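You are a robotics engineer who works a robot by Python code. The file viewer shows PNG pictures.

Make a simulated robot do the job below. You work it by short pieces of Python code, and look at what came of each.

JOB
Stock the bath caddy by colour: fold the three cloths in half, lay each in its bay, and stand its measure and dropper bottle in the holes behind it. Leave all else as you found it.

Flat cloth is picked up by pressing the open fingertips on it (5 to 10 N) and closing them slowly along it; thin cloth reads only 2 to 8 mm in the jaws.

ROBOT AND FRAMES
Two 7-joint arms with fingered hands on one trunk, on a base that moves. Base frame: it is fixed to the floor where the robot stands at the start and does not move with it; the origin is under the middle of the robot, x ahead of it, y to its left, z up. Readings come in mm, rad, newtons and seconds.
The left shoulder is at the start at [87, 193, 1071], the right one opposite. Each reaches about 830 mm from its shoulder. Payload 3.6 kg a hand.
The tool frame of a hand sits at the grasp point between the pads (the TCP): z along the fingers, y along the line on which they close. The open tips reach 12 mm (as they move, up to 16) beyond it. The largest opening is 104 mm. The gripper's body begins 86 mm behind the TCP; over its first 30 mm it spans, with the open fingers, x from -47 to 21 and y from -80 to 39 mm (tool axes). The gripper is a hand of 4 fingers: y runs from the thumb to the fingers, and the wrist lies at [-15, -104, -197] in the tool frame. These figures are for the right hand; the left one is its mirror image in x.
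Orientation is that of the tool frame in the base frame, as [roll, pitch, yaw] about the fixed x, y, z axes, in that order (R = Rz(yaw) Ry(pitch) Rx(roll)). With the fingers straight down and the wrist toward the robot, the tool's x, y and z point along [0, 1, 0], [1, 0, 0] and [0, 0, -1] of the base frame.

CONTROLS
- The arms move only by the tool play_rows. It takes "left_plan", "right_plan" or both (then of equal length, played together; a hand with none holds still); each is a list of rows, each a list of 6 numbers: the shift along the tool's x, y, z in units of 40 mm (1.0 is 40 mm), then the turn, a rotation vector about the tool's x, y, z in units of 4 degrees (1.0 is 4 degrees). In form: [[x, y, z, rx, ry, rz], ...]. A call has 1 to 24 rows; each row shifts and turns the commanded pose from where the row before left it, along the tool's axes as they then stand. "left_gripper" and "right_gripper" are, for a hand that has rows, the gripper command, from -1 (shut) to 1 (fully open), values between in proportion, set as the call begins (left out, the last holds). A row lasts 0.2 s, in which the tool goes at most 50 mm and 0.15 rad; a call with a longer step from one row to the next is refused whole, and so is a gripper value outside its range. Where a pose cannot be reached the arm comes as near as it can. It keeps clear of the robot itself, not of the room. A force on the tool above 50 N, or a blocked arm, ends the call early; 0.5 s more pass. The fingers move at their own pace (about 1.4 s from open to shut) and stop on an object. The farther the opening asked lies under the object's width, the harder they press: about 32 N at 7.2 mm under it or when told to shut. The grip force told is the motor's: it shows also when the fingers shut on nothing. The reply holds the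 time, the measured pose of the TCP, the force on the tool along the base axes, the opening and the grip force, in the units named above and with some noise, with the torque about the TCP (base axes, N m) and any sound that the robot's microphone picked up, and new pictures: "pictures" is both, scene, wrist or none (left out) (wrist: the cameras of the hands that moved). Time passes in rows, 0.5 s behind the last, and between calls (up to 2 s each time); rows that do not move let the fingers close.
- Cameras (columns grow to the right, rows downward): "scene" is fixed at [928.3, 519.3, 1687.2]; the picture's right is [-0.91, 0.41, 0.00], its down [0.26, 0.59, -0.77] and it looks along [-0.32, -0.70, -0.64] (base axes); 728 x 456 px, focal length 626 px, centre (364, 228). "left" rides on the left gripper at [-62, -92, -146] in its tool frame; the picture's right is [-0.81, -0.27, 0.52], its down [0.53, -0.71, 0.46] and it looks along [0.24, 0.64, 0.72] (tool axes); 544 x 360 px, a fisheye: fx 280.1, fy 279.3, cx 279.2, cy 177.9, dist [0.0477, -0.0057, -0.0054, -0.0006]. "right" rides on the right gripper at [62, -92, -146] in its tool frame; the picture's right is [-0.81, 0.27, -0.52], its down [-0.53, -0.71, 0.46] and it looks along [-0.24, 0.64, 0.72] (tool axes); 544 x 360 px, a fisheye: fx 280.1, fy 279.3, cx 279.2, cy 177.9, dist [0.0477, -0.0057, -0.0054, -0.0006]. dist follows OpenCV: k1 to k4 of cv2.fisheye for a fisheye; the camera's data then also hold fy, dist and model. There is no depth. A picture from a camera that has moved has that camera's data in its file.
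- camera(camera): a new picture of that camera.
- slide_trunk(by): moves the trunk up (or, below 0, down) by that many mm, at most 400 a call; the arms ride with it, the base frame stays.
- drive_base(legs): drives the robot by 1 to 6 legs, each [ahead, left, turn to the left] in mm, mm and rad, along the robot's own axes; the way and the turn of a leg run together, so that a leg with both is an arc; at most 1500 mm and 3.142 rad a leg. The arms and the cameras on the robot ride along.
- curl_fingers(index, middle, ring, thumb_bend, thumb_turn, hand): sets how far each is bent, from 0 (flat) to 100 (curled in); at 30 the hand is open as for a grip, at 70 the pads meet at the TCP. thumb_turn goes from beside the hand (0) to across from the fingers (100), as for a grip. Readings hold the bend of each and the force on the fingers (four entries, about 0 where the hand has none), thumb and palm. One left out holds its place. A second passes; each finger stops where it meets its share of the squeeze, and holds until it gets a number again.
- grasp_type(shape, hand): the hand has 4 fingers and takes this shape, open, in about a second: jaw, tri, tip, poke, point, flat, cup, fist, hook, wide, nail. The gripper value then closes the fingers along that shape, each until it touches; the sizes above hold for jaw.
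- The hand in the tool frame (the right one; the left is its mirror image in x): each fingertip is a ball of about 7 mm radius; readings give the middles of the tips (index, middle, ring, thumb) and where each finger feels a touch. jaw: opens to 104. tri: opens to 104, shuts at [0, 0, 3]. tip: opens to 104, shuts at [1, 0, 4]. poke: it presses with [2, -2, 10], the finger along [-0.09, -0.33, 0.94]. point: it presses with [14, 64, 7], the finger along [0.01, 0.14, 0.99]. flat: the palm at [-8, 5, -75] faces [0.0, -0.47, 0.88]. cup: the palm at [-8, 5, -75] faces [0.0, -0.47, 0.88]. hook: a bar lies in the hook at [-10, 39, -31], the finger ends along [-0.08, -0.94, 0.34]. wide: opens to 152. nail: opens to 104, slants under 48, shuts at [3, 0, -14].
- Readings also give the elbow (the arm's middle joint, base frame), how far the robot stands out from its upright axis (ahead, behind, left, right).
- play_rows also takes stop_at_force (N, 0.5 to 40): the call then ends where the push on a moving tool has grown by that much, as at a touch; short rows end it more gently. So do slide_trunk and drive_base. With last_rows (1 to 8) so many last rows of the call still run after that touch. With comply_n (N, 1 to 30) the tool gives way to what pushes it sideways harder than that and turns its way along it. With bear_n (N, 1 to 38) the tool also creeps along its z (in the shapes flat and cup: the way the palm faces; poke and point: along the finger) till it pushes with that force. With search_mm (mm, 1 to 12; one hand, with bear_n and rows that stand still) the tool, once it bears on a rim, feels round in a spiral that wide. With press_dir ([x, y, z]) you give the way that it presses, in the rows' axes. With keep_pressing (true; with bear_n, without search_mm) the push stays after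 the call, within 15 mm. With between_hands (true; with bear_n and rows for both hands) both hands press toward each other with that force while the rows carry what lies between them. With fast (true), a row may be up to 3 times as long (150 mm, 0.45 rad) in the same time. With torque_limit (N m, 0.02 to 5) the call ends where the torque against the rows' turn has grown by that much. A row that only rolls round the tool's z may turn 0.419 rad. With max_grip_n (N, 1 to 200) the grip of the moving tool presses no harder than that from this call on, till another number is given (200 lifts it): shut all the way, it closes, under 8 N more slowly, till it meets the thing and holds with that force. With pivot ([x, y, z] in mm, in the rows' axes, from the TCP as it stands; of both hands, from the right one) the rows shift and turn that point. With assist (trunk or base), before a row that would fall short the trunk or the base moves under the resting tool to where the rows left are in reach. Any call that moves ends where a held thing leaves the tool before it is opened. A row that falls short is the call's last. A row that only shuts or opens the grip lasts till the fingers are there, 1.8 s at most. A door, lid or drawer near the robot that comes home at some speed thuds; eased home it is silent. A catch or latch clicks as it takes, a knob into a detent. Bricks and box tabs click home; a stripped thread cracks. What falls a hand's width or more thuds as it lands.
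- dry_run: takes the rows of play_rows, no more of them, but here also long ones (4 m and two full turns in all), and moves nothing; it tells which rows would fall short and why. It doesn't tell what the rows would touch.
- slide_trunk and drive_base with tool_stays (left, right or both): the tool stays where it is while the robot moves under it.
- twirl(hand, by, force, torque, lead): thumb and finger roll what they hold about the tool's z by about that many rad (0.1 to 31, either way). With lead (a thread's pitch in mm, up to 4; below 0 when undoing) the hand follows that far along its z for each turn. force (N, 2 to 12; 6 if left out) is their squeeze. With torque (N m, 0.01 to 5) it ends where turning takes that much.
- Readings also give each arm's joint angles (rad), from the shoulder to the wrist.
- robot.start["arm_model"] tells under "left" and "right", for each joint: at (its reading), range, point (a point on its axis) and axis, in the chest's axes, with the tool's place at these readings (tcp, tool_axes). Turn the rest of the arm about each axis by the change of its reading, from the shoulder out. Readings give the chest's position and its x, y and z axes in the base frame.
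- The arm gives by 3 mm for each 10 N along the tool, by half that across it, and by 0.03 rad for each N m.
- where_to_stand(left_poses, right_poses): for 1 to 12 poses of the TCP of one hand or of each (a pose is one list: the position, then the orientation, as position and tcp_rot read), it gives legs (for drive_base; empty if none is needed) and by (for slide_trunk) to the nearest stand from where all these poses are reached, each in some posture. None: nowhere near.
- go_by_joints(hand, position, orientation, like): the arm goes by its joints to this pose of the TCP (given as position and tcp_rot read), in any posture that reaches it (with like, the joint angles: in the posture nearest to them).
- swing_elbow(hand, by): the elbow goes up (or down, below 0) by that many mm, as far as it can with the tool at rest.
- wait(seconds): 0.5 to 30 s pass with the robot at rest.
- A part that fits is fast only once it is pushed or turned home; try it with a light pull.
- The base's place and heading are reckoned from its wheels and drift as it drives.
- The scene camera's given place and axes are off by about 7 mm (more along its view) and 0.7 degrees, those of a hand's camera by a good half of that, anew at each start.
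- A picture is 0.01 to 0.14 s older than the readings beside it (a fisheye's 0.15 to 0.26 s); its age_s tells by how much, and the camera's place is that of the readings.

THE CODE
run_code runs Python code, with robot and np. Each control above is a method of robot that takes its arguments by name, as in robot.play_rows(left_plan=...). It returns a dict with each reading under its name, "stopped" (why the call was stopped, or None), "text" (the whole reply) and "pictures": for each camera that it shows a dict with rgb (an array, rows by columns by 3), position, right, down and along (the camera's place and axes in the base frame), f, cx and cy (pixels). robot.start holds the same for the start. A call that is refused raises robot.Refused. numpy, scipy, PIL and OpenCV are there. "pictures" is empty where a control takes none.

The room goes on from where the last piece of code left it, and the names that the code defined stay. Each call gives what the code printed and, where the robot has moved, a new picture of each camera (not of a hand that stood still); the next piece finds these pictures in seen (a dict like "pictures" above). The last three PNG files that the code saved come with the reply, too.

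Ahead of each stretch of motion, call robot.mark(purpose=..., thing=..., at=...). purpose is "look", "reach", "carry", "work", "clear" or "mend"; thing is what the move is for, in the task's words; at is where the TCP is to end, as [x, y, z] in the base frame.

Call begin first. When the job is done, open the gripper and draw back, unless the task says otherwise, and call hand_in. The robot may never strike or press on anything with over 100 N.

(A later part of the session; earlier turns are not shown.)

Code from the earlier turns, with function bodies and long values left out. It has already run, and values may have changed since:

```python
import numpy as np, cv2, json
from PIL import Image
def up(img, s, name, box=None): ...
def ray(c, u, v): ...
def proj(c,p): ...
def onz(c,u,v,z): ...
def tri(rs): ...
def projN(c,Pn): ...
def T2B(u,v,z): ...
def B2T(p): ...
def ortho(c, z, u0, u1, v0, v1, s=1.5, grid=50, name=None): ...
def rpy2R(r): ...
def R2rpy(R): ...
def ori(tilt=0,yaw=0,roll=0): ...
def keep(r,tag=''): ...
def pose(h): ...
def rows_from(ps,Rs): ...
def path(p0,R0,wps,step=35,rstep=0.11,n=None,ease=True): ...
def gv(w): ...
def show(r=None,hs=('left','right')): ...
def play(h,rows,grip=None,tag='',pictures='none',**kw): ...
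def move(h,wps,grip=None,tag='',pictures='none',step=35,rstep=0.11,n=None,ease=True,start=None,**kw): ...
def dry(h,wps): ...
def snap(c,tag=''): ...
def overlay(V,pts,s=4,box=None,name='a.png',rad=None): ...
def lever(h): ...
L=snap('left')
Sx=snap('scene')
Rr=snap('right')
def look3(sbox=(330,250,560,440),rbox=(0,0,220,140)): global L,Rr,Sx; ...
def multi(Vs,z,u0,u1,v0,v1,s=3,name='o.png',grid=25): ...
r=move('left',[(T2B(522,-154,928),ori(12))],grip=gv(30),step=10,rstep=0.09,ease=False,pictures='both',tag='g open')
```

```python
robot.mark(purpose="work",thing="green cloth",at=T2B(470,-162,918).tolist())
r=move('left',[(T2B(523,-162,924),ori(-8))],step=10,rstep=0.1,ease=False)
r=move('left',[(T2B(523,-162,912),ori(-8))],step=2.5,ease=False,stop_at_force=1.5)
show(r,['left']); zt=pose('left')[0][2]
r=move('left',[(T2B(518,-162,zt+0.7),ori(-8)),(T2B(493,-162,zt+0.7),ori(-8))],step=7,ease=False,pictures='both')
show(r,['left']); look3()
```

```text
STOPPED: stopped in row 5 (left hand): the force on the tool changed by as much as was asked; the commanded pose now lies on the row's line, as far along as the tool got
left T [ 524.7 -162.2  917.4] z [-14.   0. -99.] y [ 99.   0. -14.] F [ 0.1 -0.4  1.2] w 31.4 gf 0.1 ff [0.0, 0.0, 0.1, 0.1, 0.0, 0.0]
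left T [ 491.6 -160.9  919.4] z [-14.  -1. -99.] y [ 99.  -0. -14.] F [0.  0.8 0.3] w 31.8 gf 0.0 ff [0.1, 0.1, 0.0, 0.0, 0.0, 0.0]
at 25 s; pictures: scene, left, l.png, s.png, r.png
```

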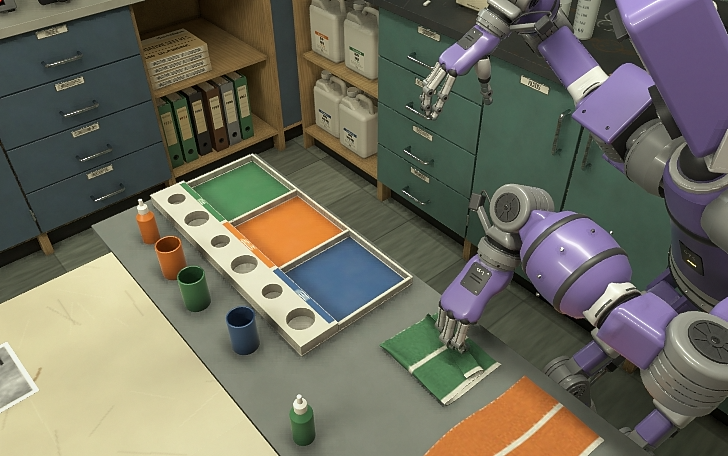

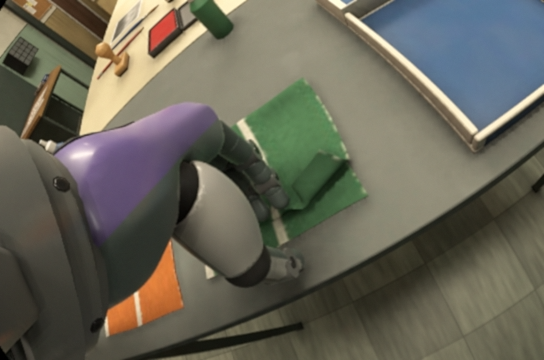

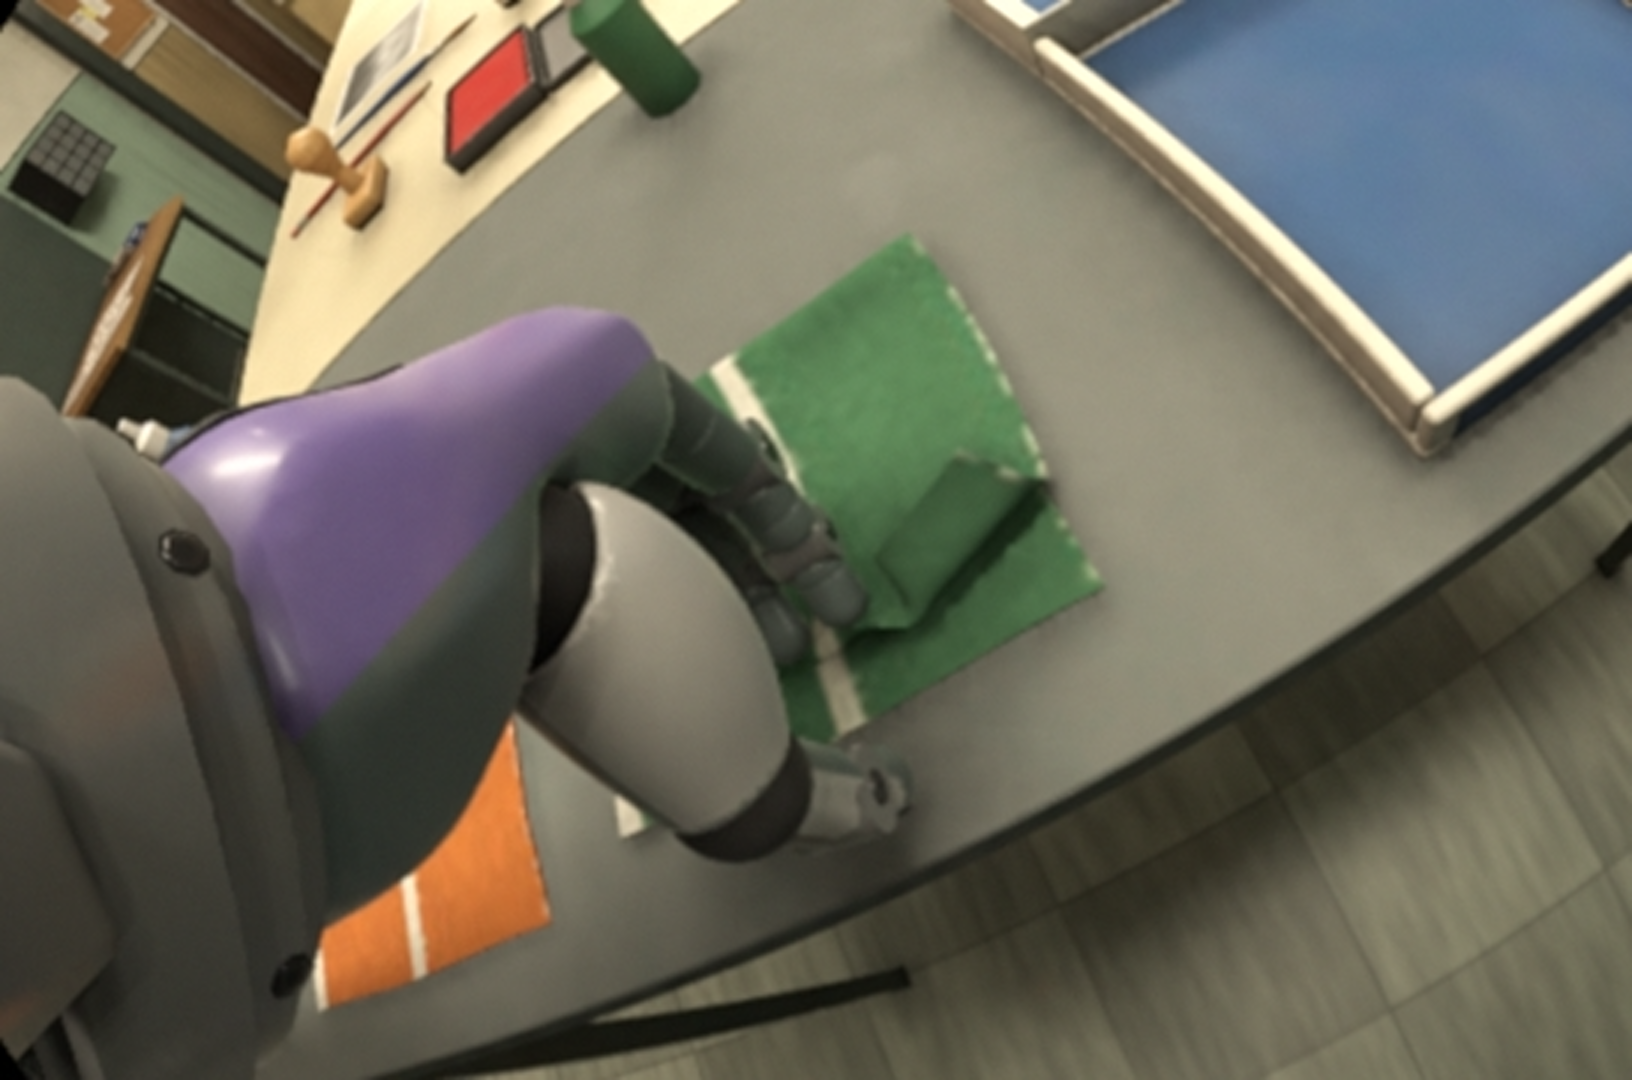

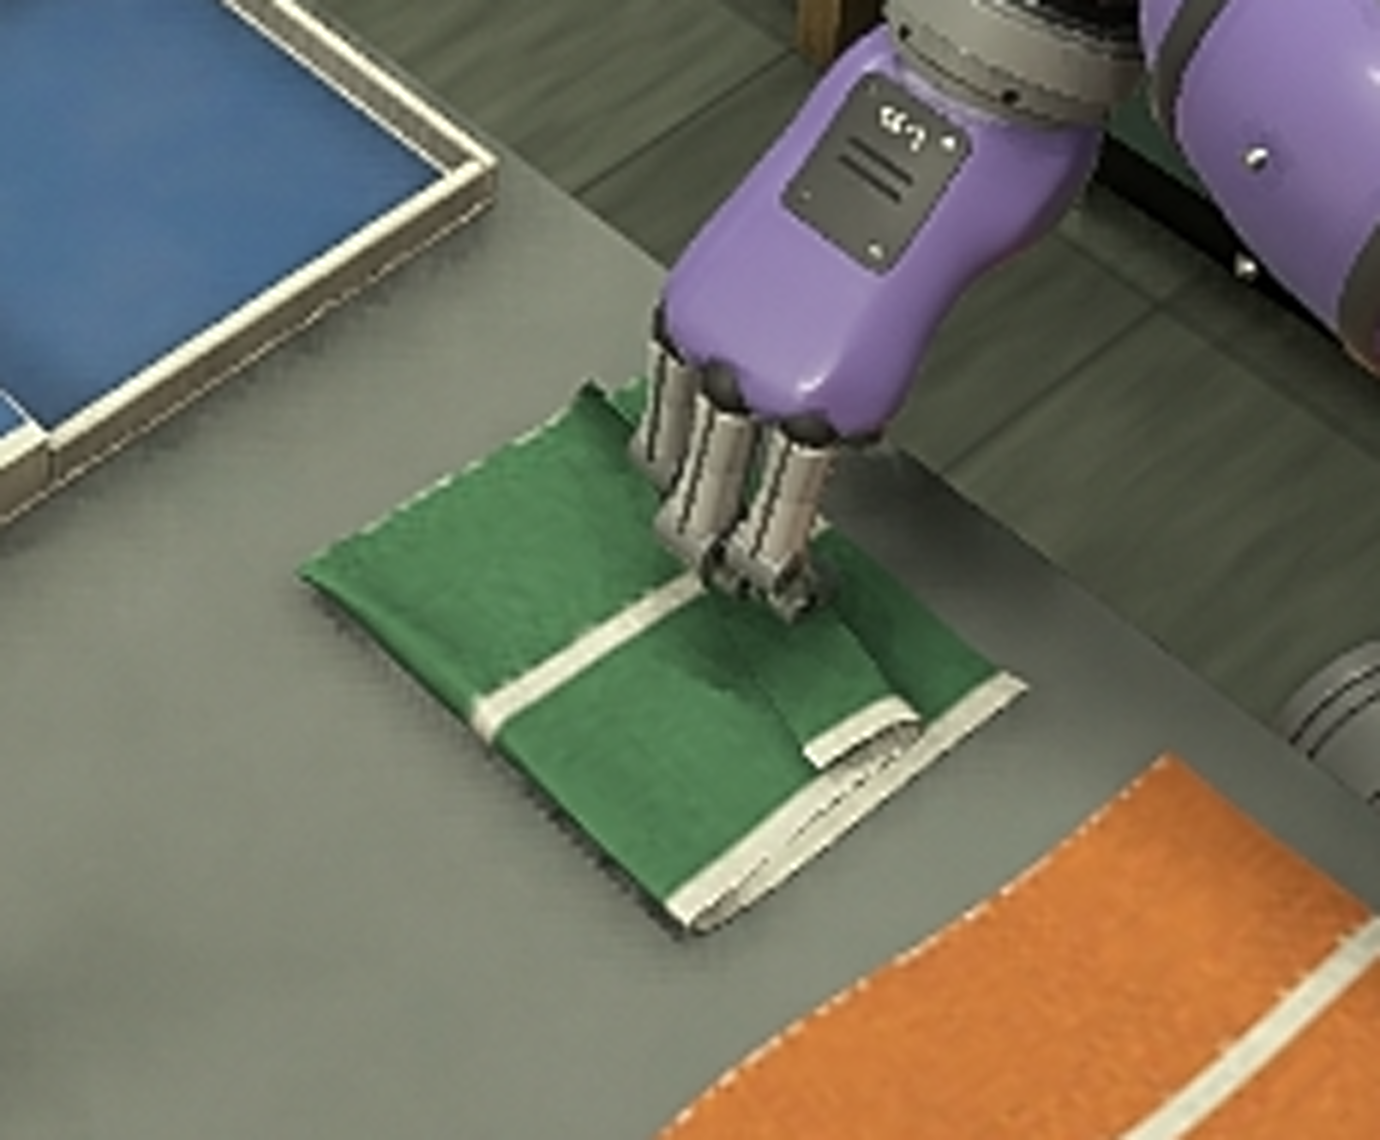

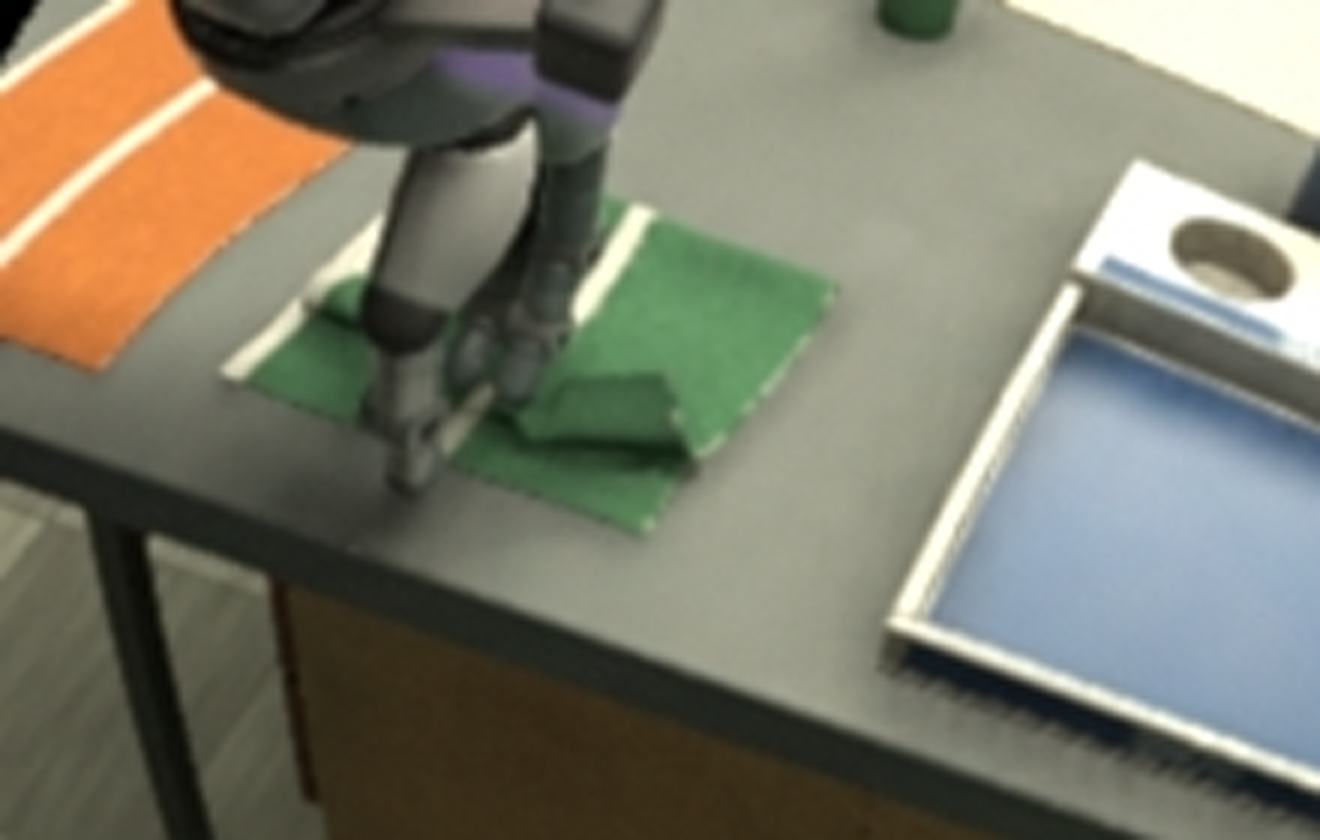

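```python
r=move('left',[(T2B(485,-162,918),ori(-8)),(T2B(458,-162,917.5),ori(-8))],step=7,ease=False,pictures='both')
show(r,['left']); look3()
```

```text
left T [ 458.3 -162.3  916.7] z [-13.   0. -99.] y [ 99.   0. -13.] F [ 0.6 -0.4  0. ] w 31.3 gf 0.0 ff [0.0, 0.0, 0.0, 0.0, 0.1, 0.1]
at 27 s; pictures: scene, left, l.png, s.png, r.png
```

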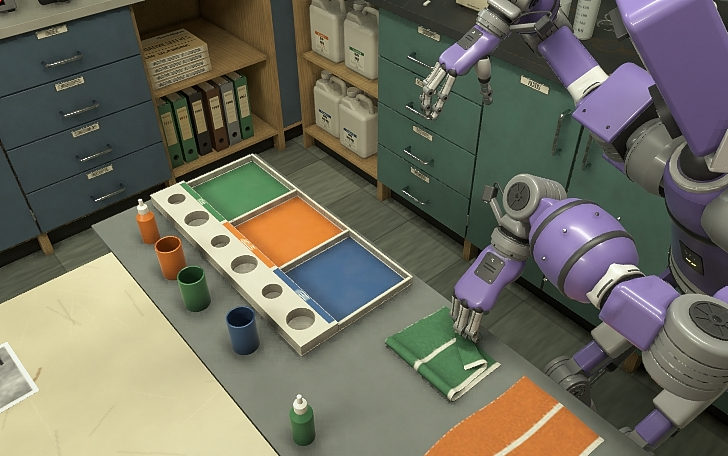

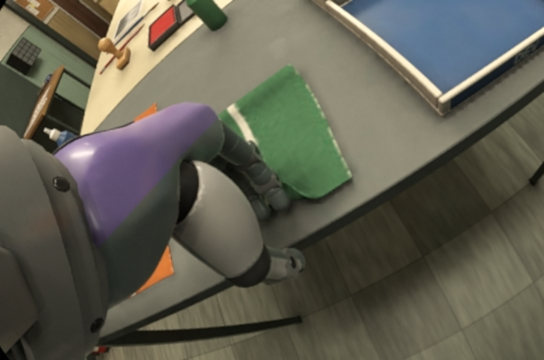

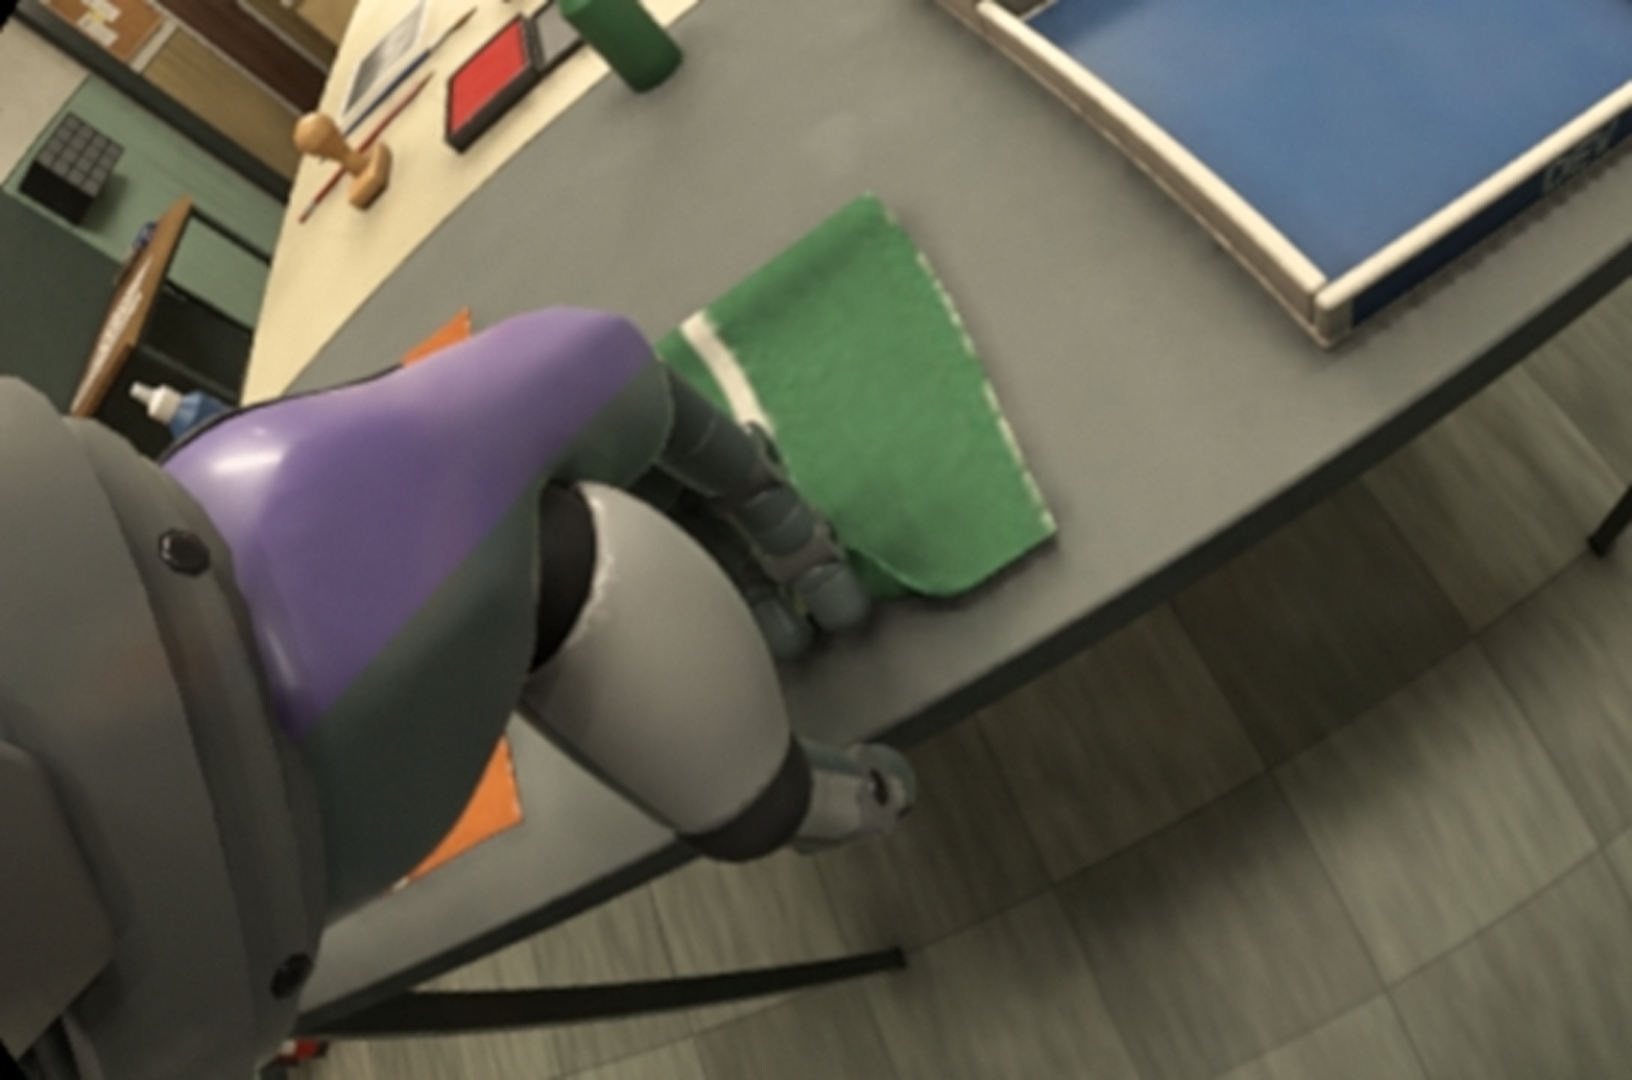

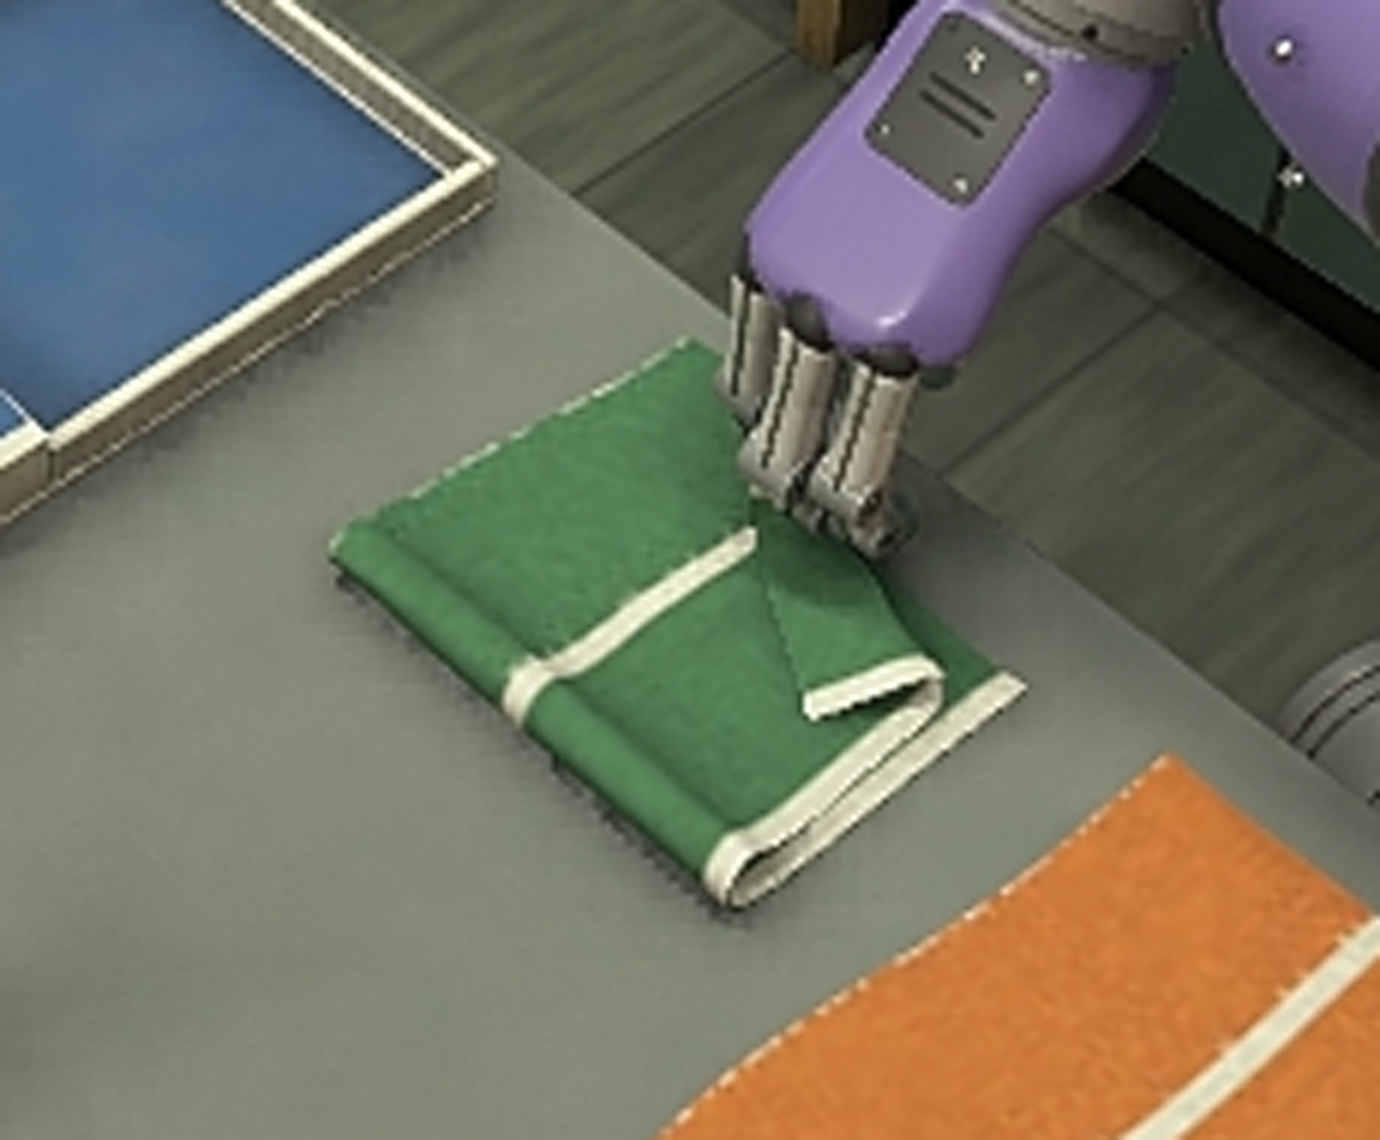

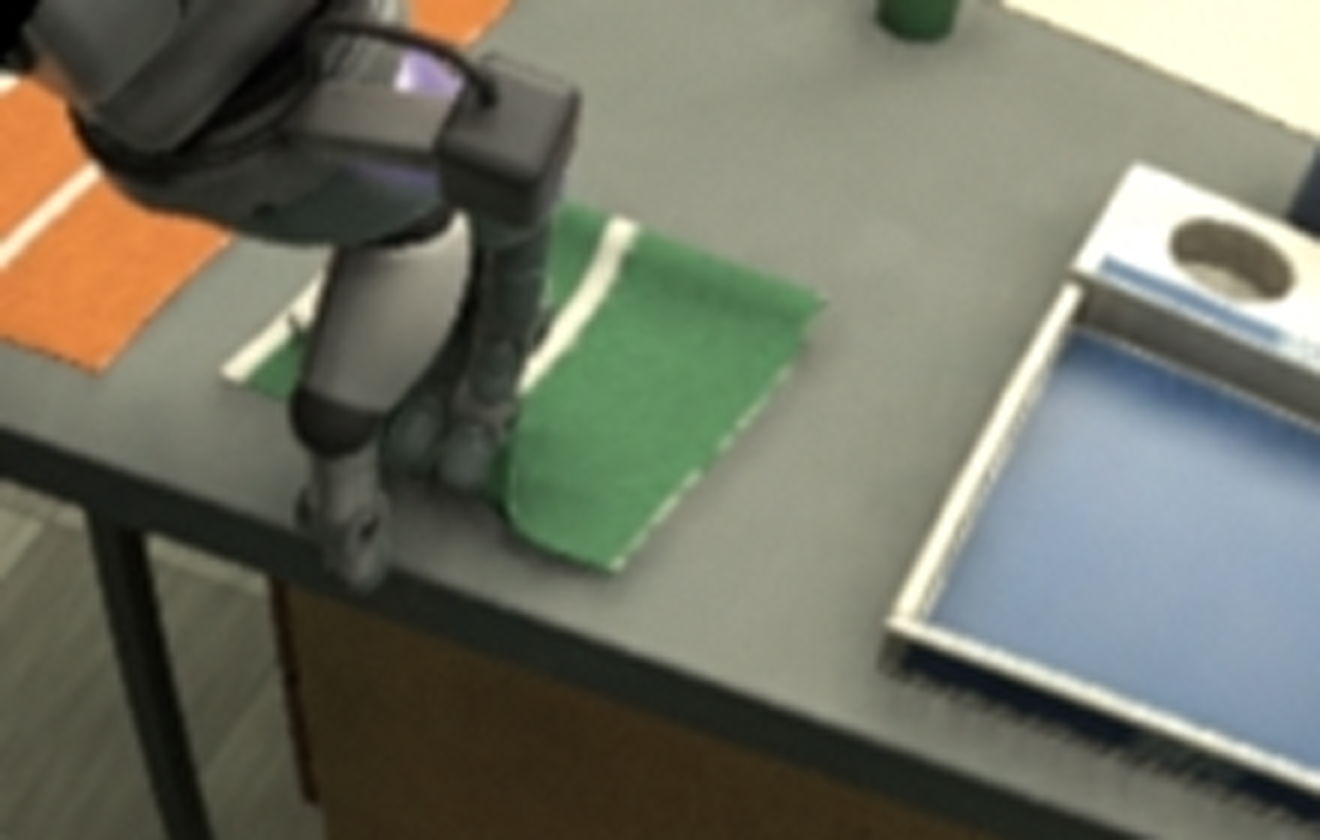

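```python
robot.mark(purpose="clear",thing="green cloth",at=T2B(460,-150,965).tolist())
r=move('left',[(T2B(456,-160,935),ori(-8)),(T2B(460,-150,965),ori(-6))],step=15,ease=False,pictures='both')
show(r,['left']); look3()
```

```text
left T [ 459.4 -149.8  965.1] z [-11.   0. -99.] y [ 99.  -0. -11.] F [-0.4  0.1  0.2] w 31.9 gf 0.0 ff [0.0, 0.0, 0.0, 0.0, 0.1, 0.0]
at 28 s; pictures: scene, left, l.png, s.png, r.png
```

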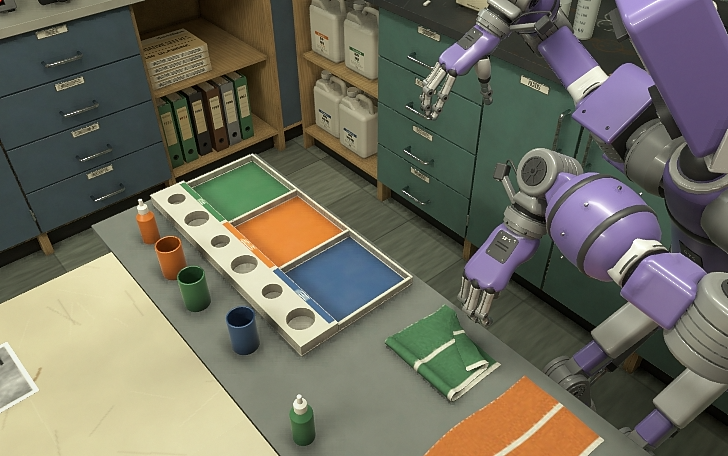

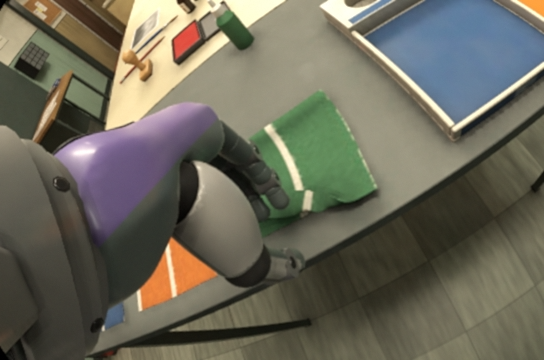

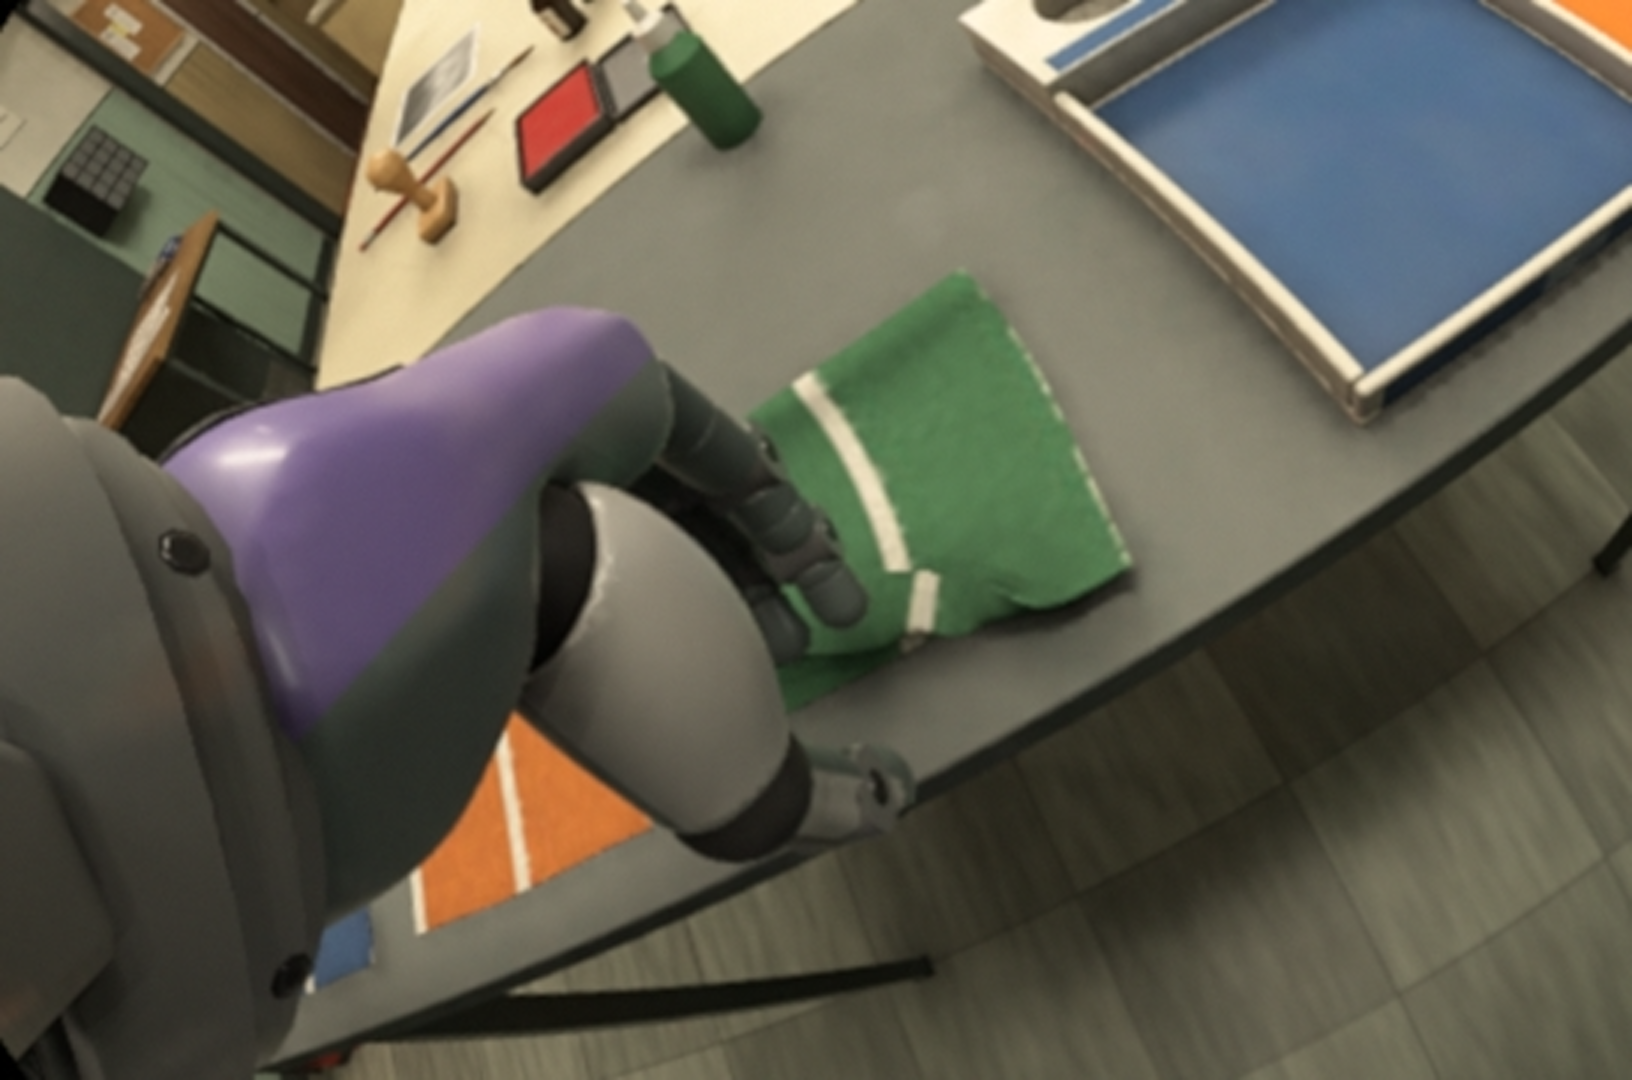

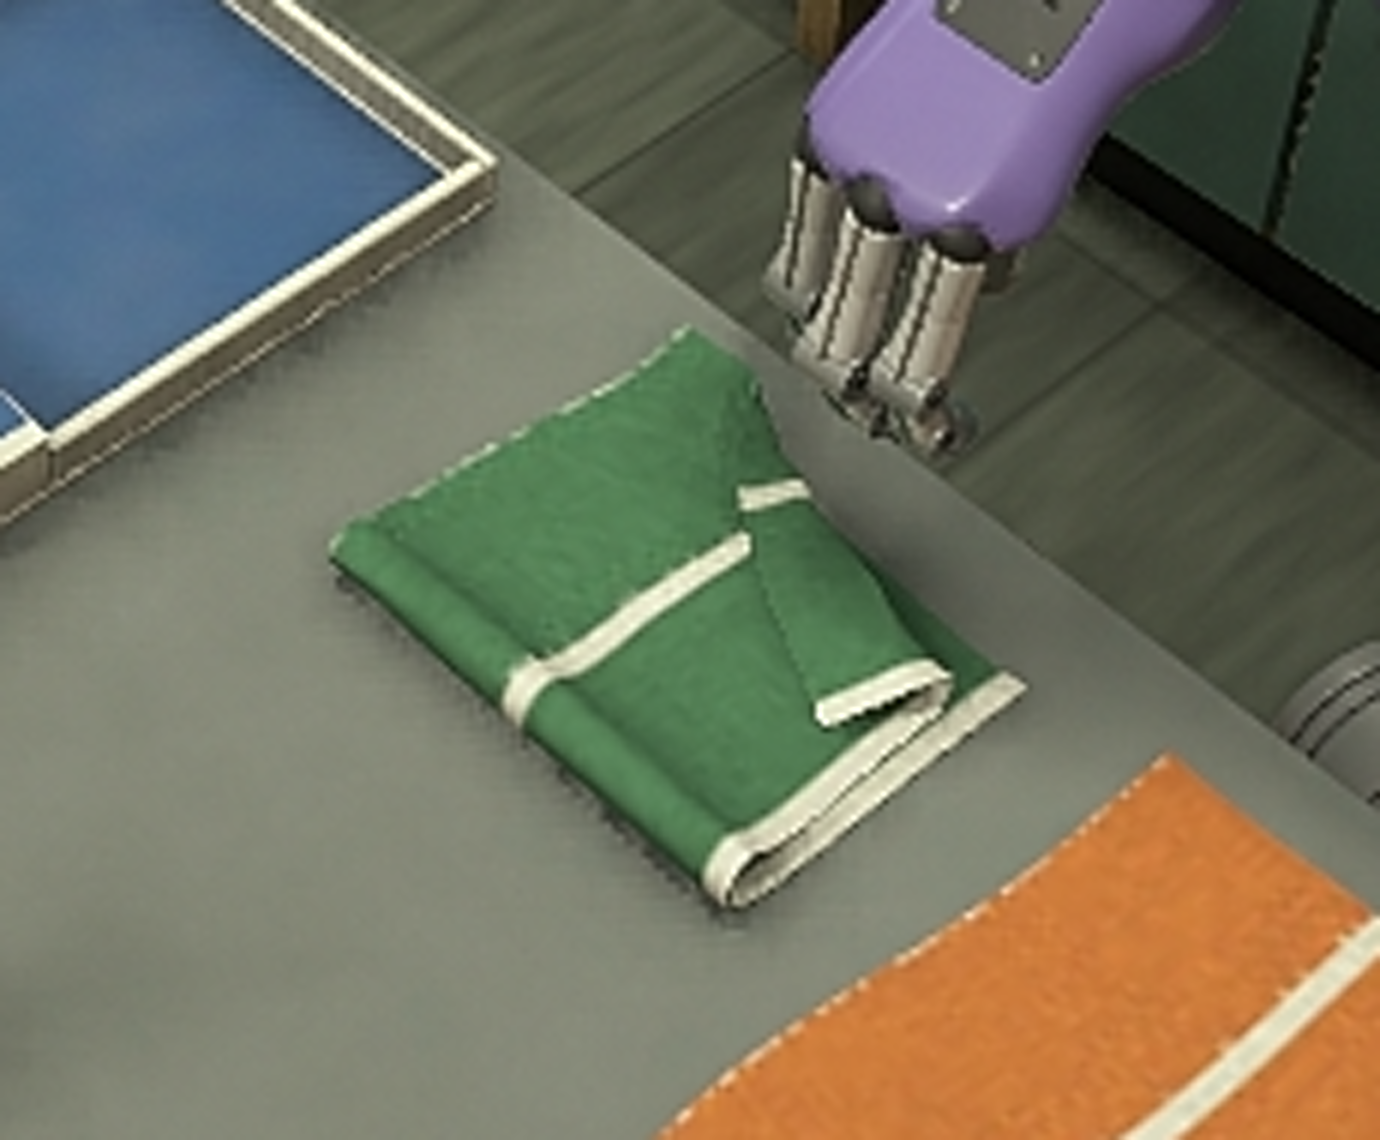

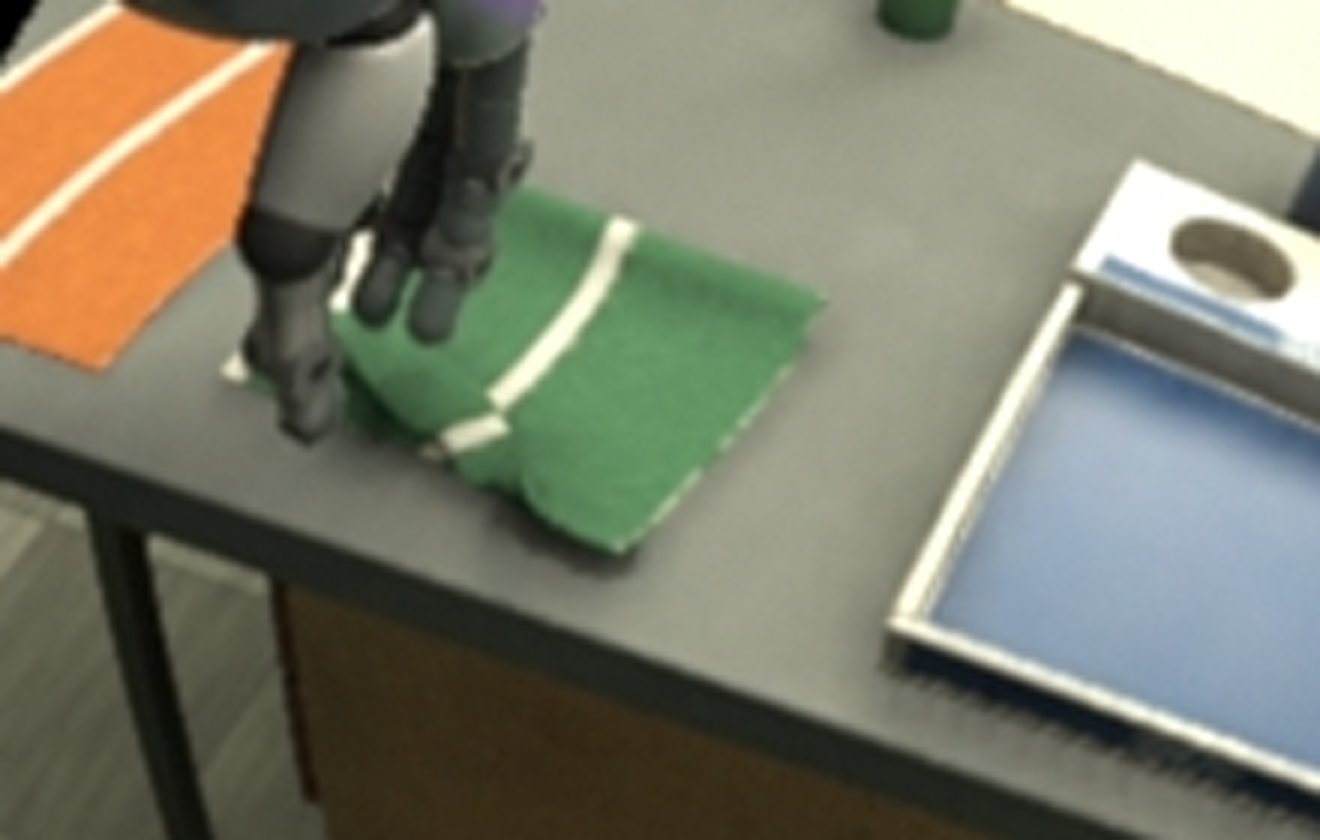

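```python
for z in (905,912): print(z,[B2T(onz(Sx,330+a/6,250+b/6,z)) for a,b in [(820,718),(950,680),(742,497),(1027,686)]])
robot.mark(purpose="work",thing="green cloth",at=T2B(455,-110,930).tolist())
r=move('left',[(T2B(515,-112,950),ori(-8)),(T2B(533,-111,930),ori(-8)),(T2B(525,-111,920.5),ori(-8)),(T2B(480,-111,920.5),ori(-8)),(T2B(455,-111,927),ori(-8)),(T2B(455,-100,960),ori(-8))],step=12,pictures='both')
show(r,['left']); look3()
```

```text
905 [array([ 529.8, -113.9,  905. ]), array([ 495.5, -100.1,  905. ]), array([ 490.9, -176.9,  905. ]), array([482. , -85.9, 905. ])]
912 [array([ 534.3, -110.8,  912. ]), array([500.4, -97.1, 912. ]), array([ 495.8, -173.3,  912. ]), array([487., -83., 912.])]
left T [457.2 -99.9 958.9] z [-14.   0. -99.] y [ 99.   0. -14.] F [ 0.6  0.6 -1. ] w 31.9 gf 0.1 ff [0.0, 0.0, 0.1, 0.0, 0.2, 0.0]
at 33 s; pictures: scene, left, l.png, s.png, r.png
```

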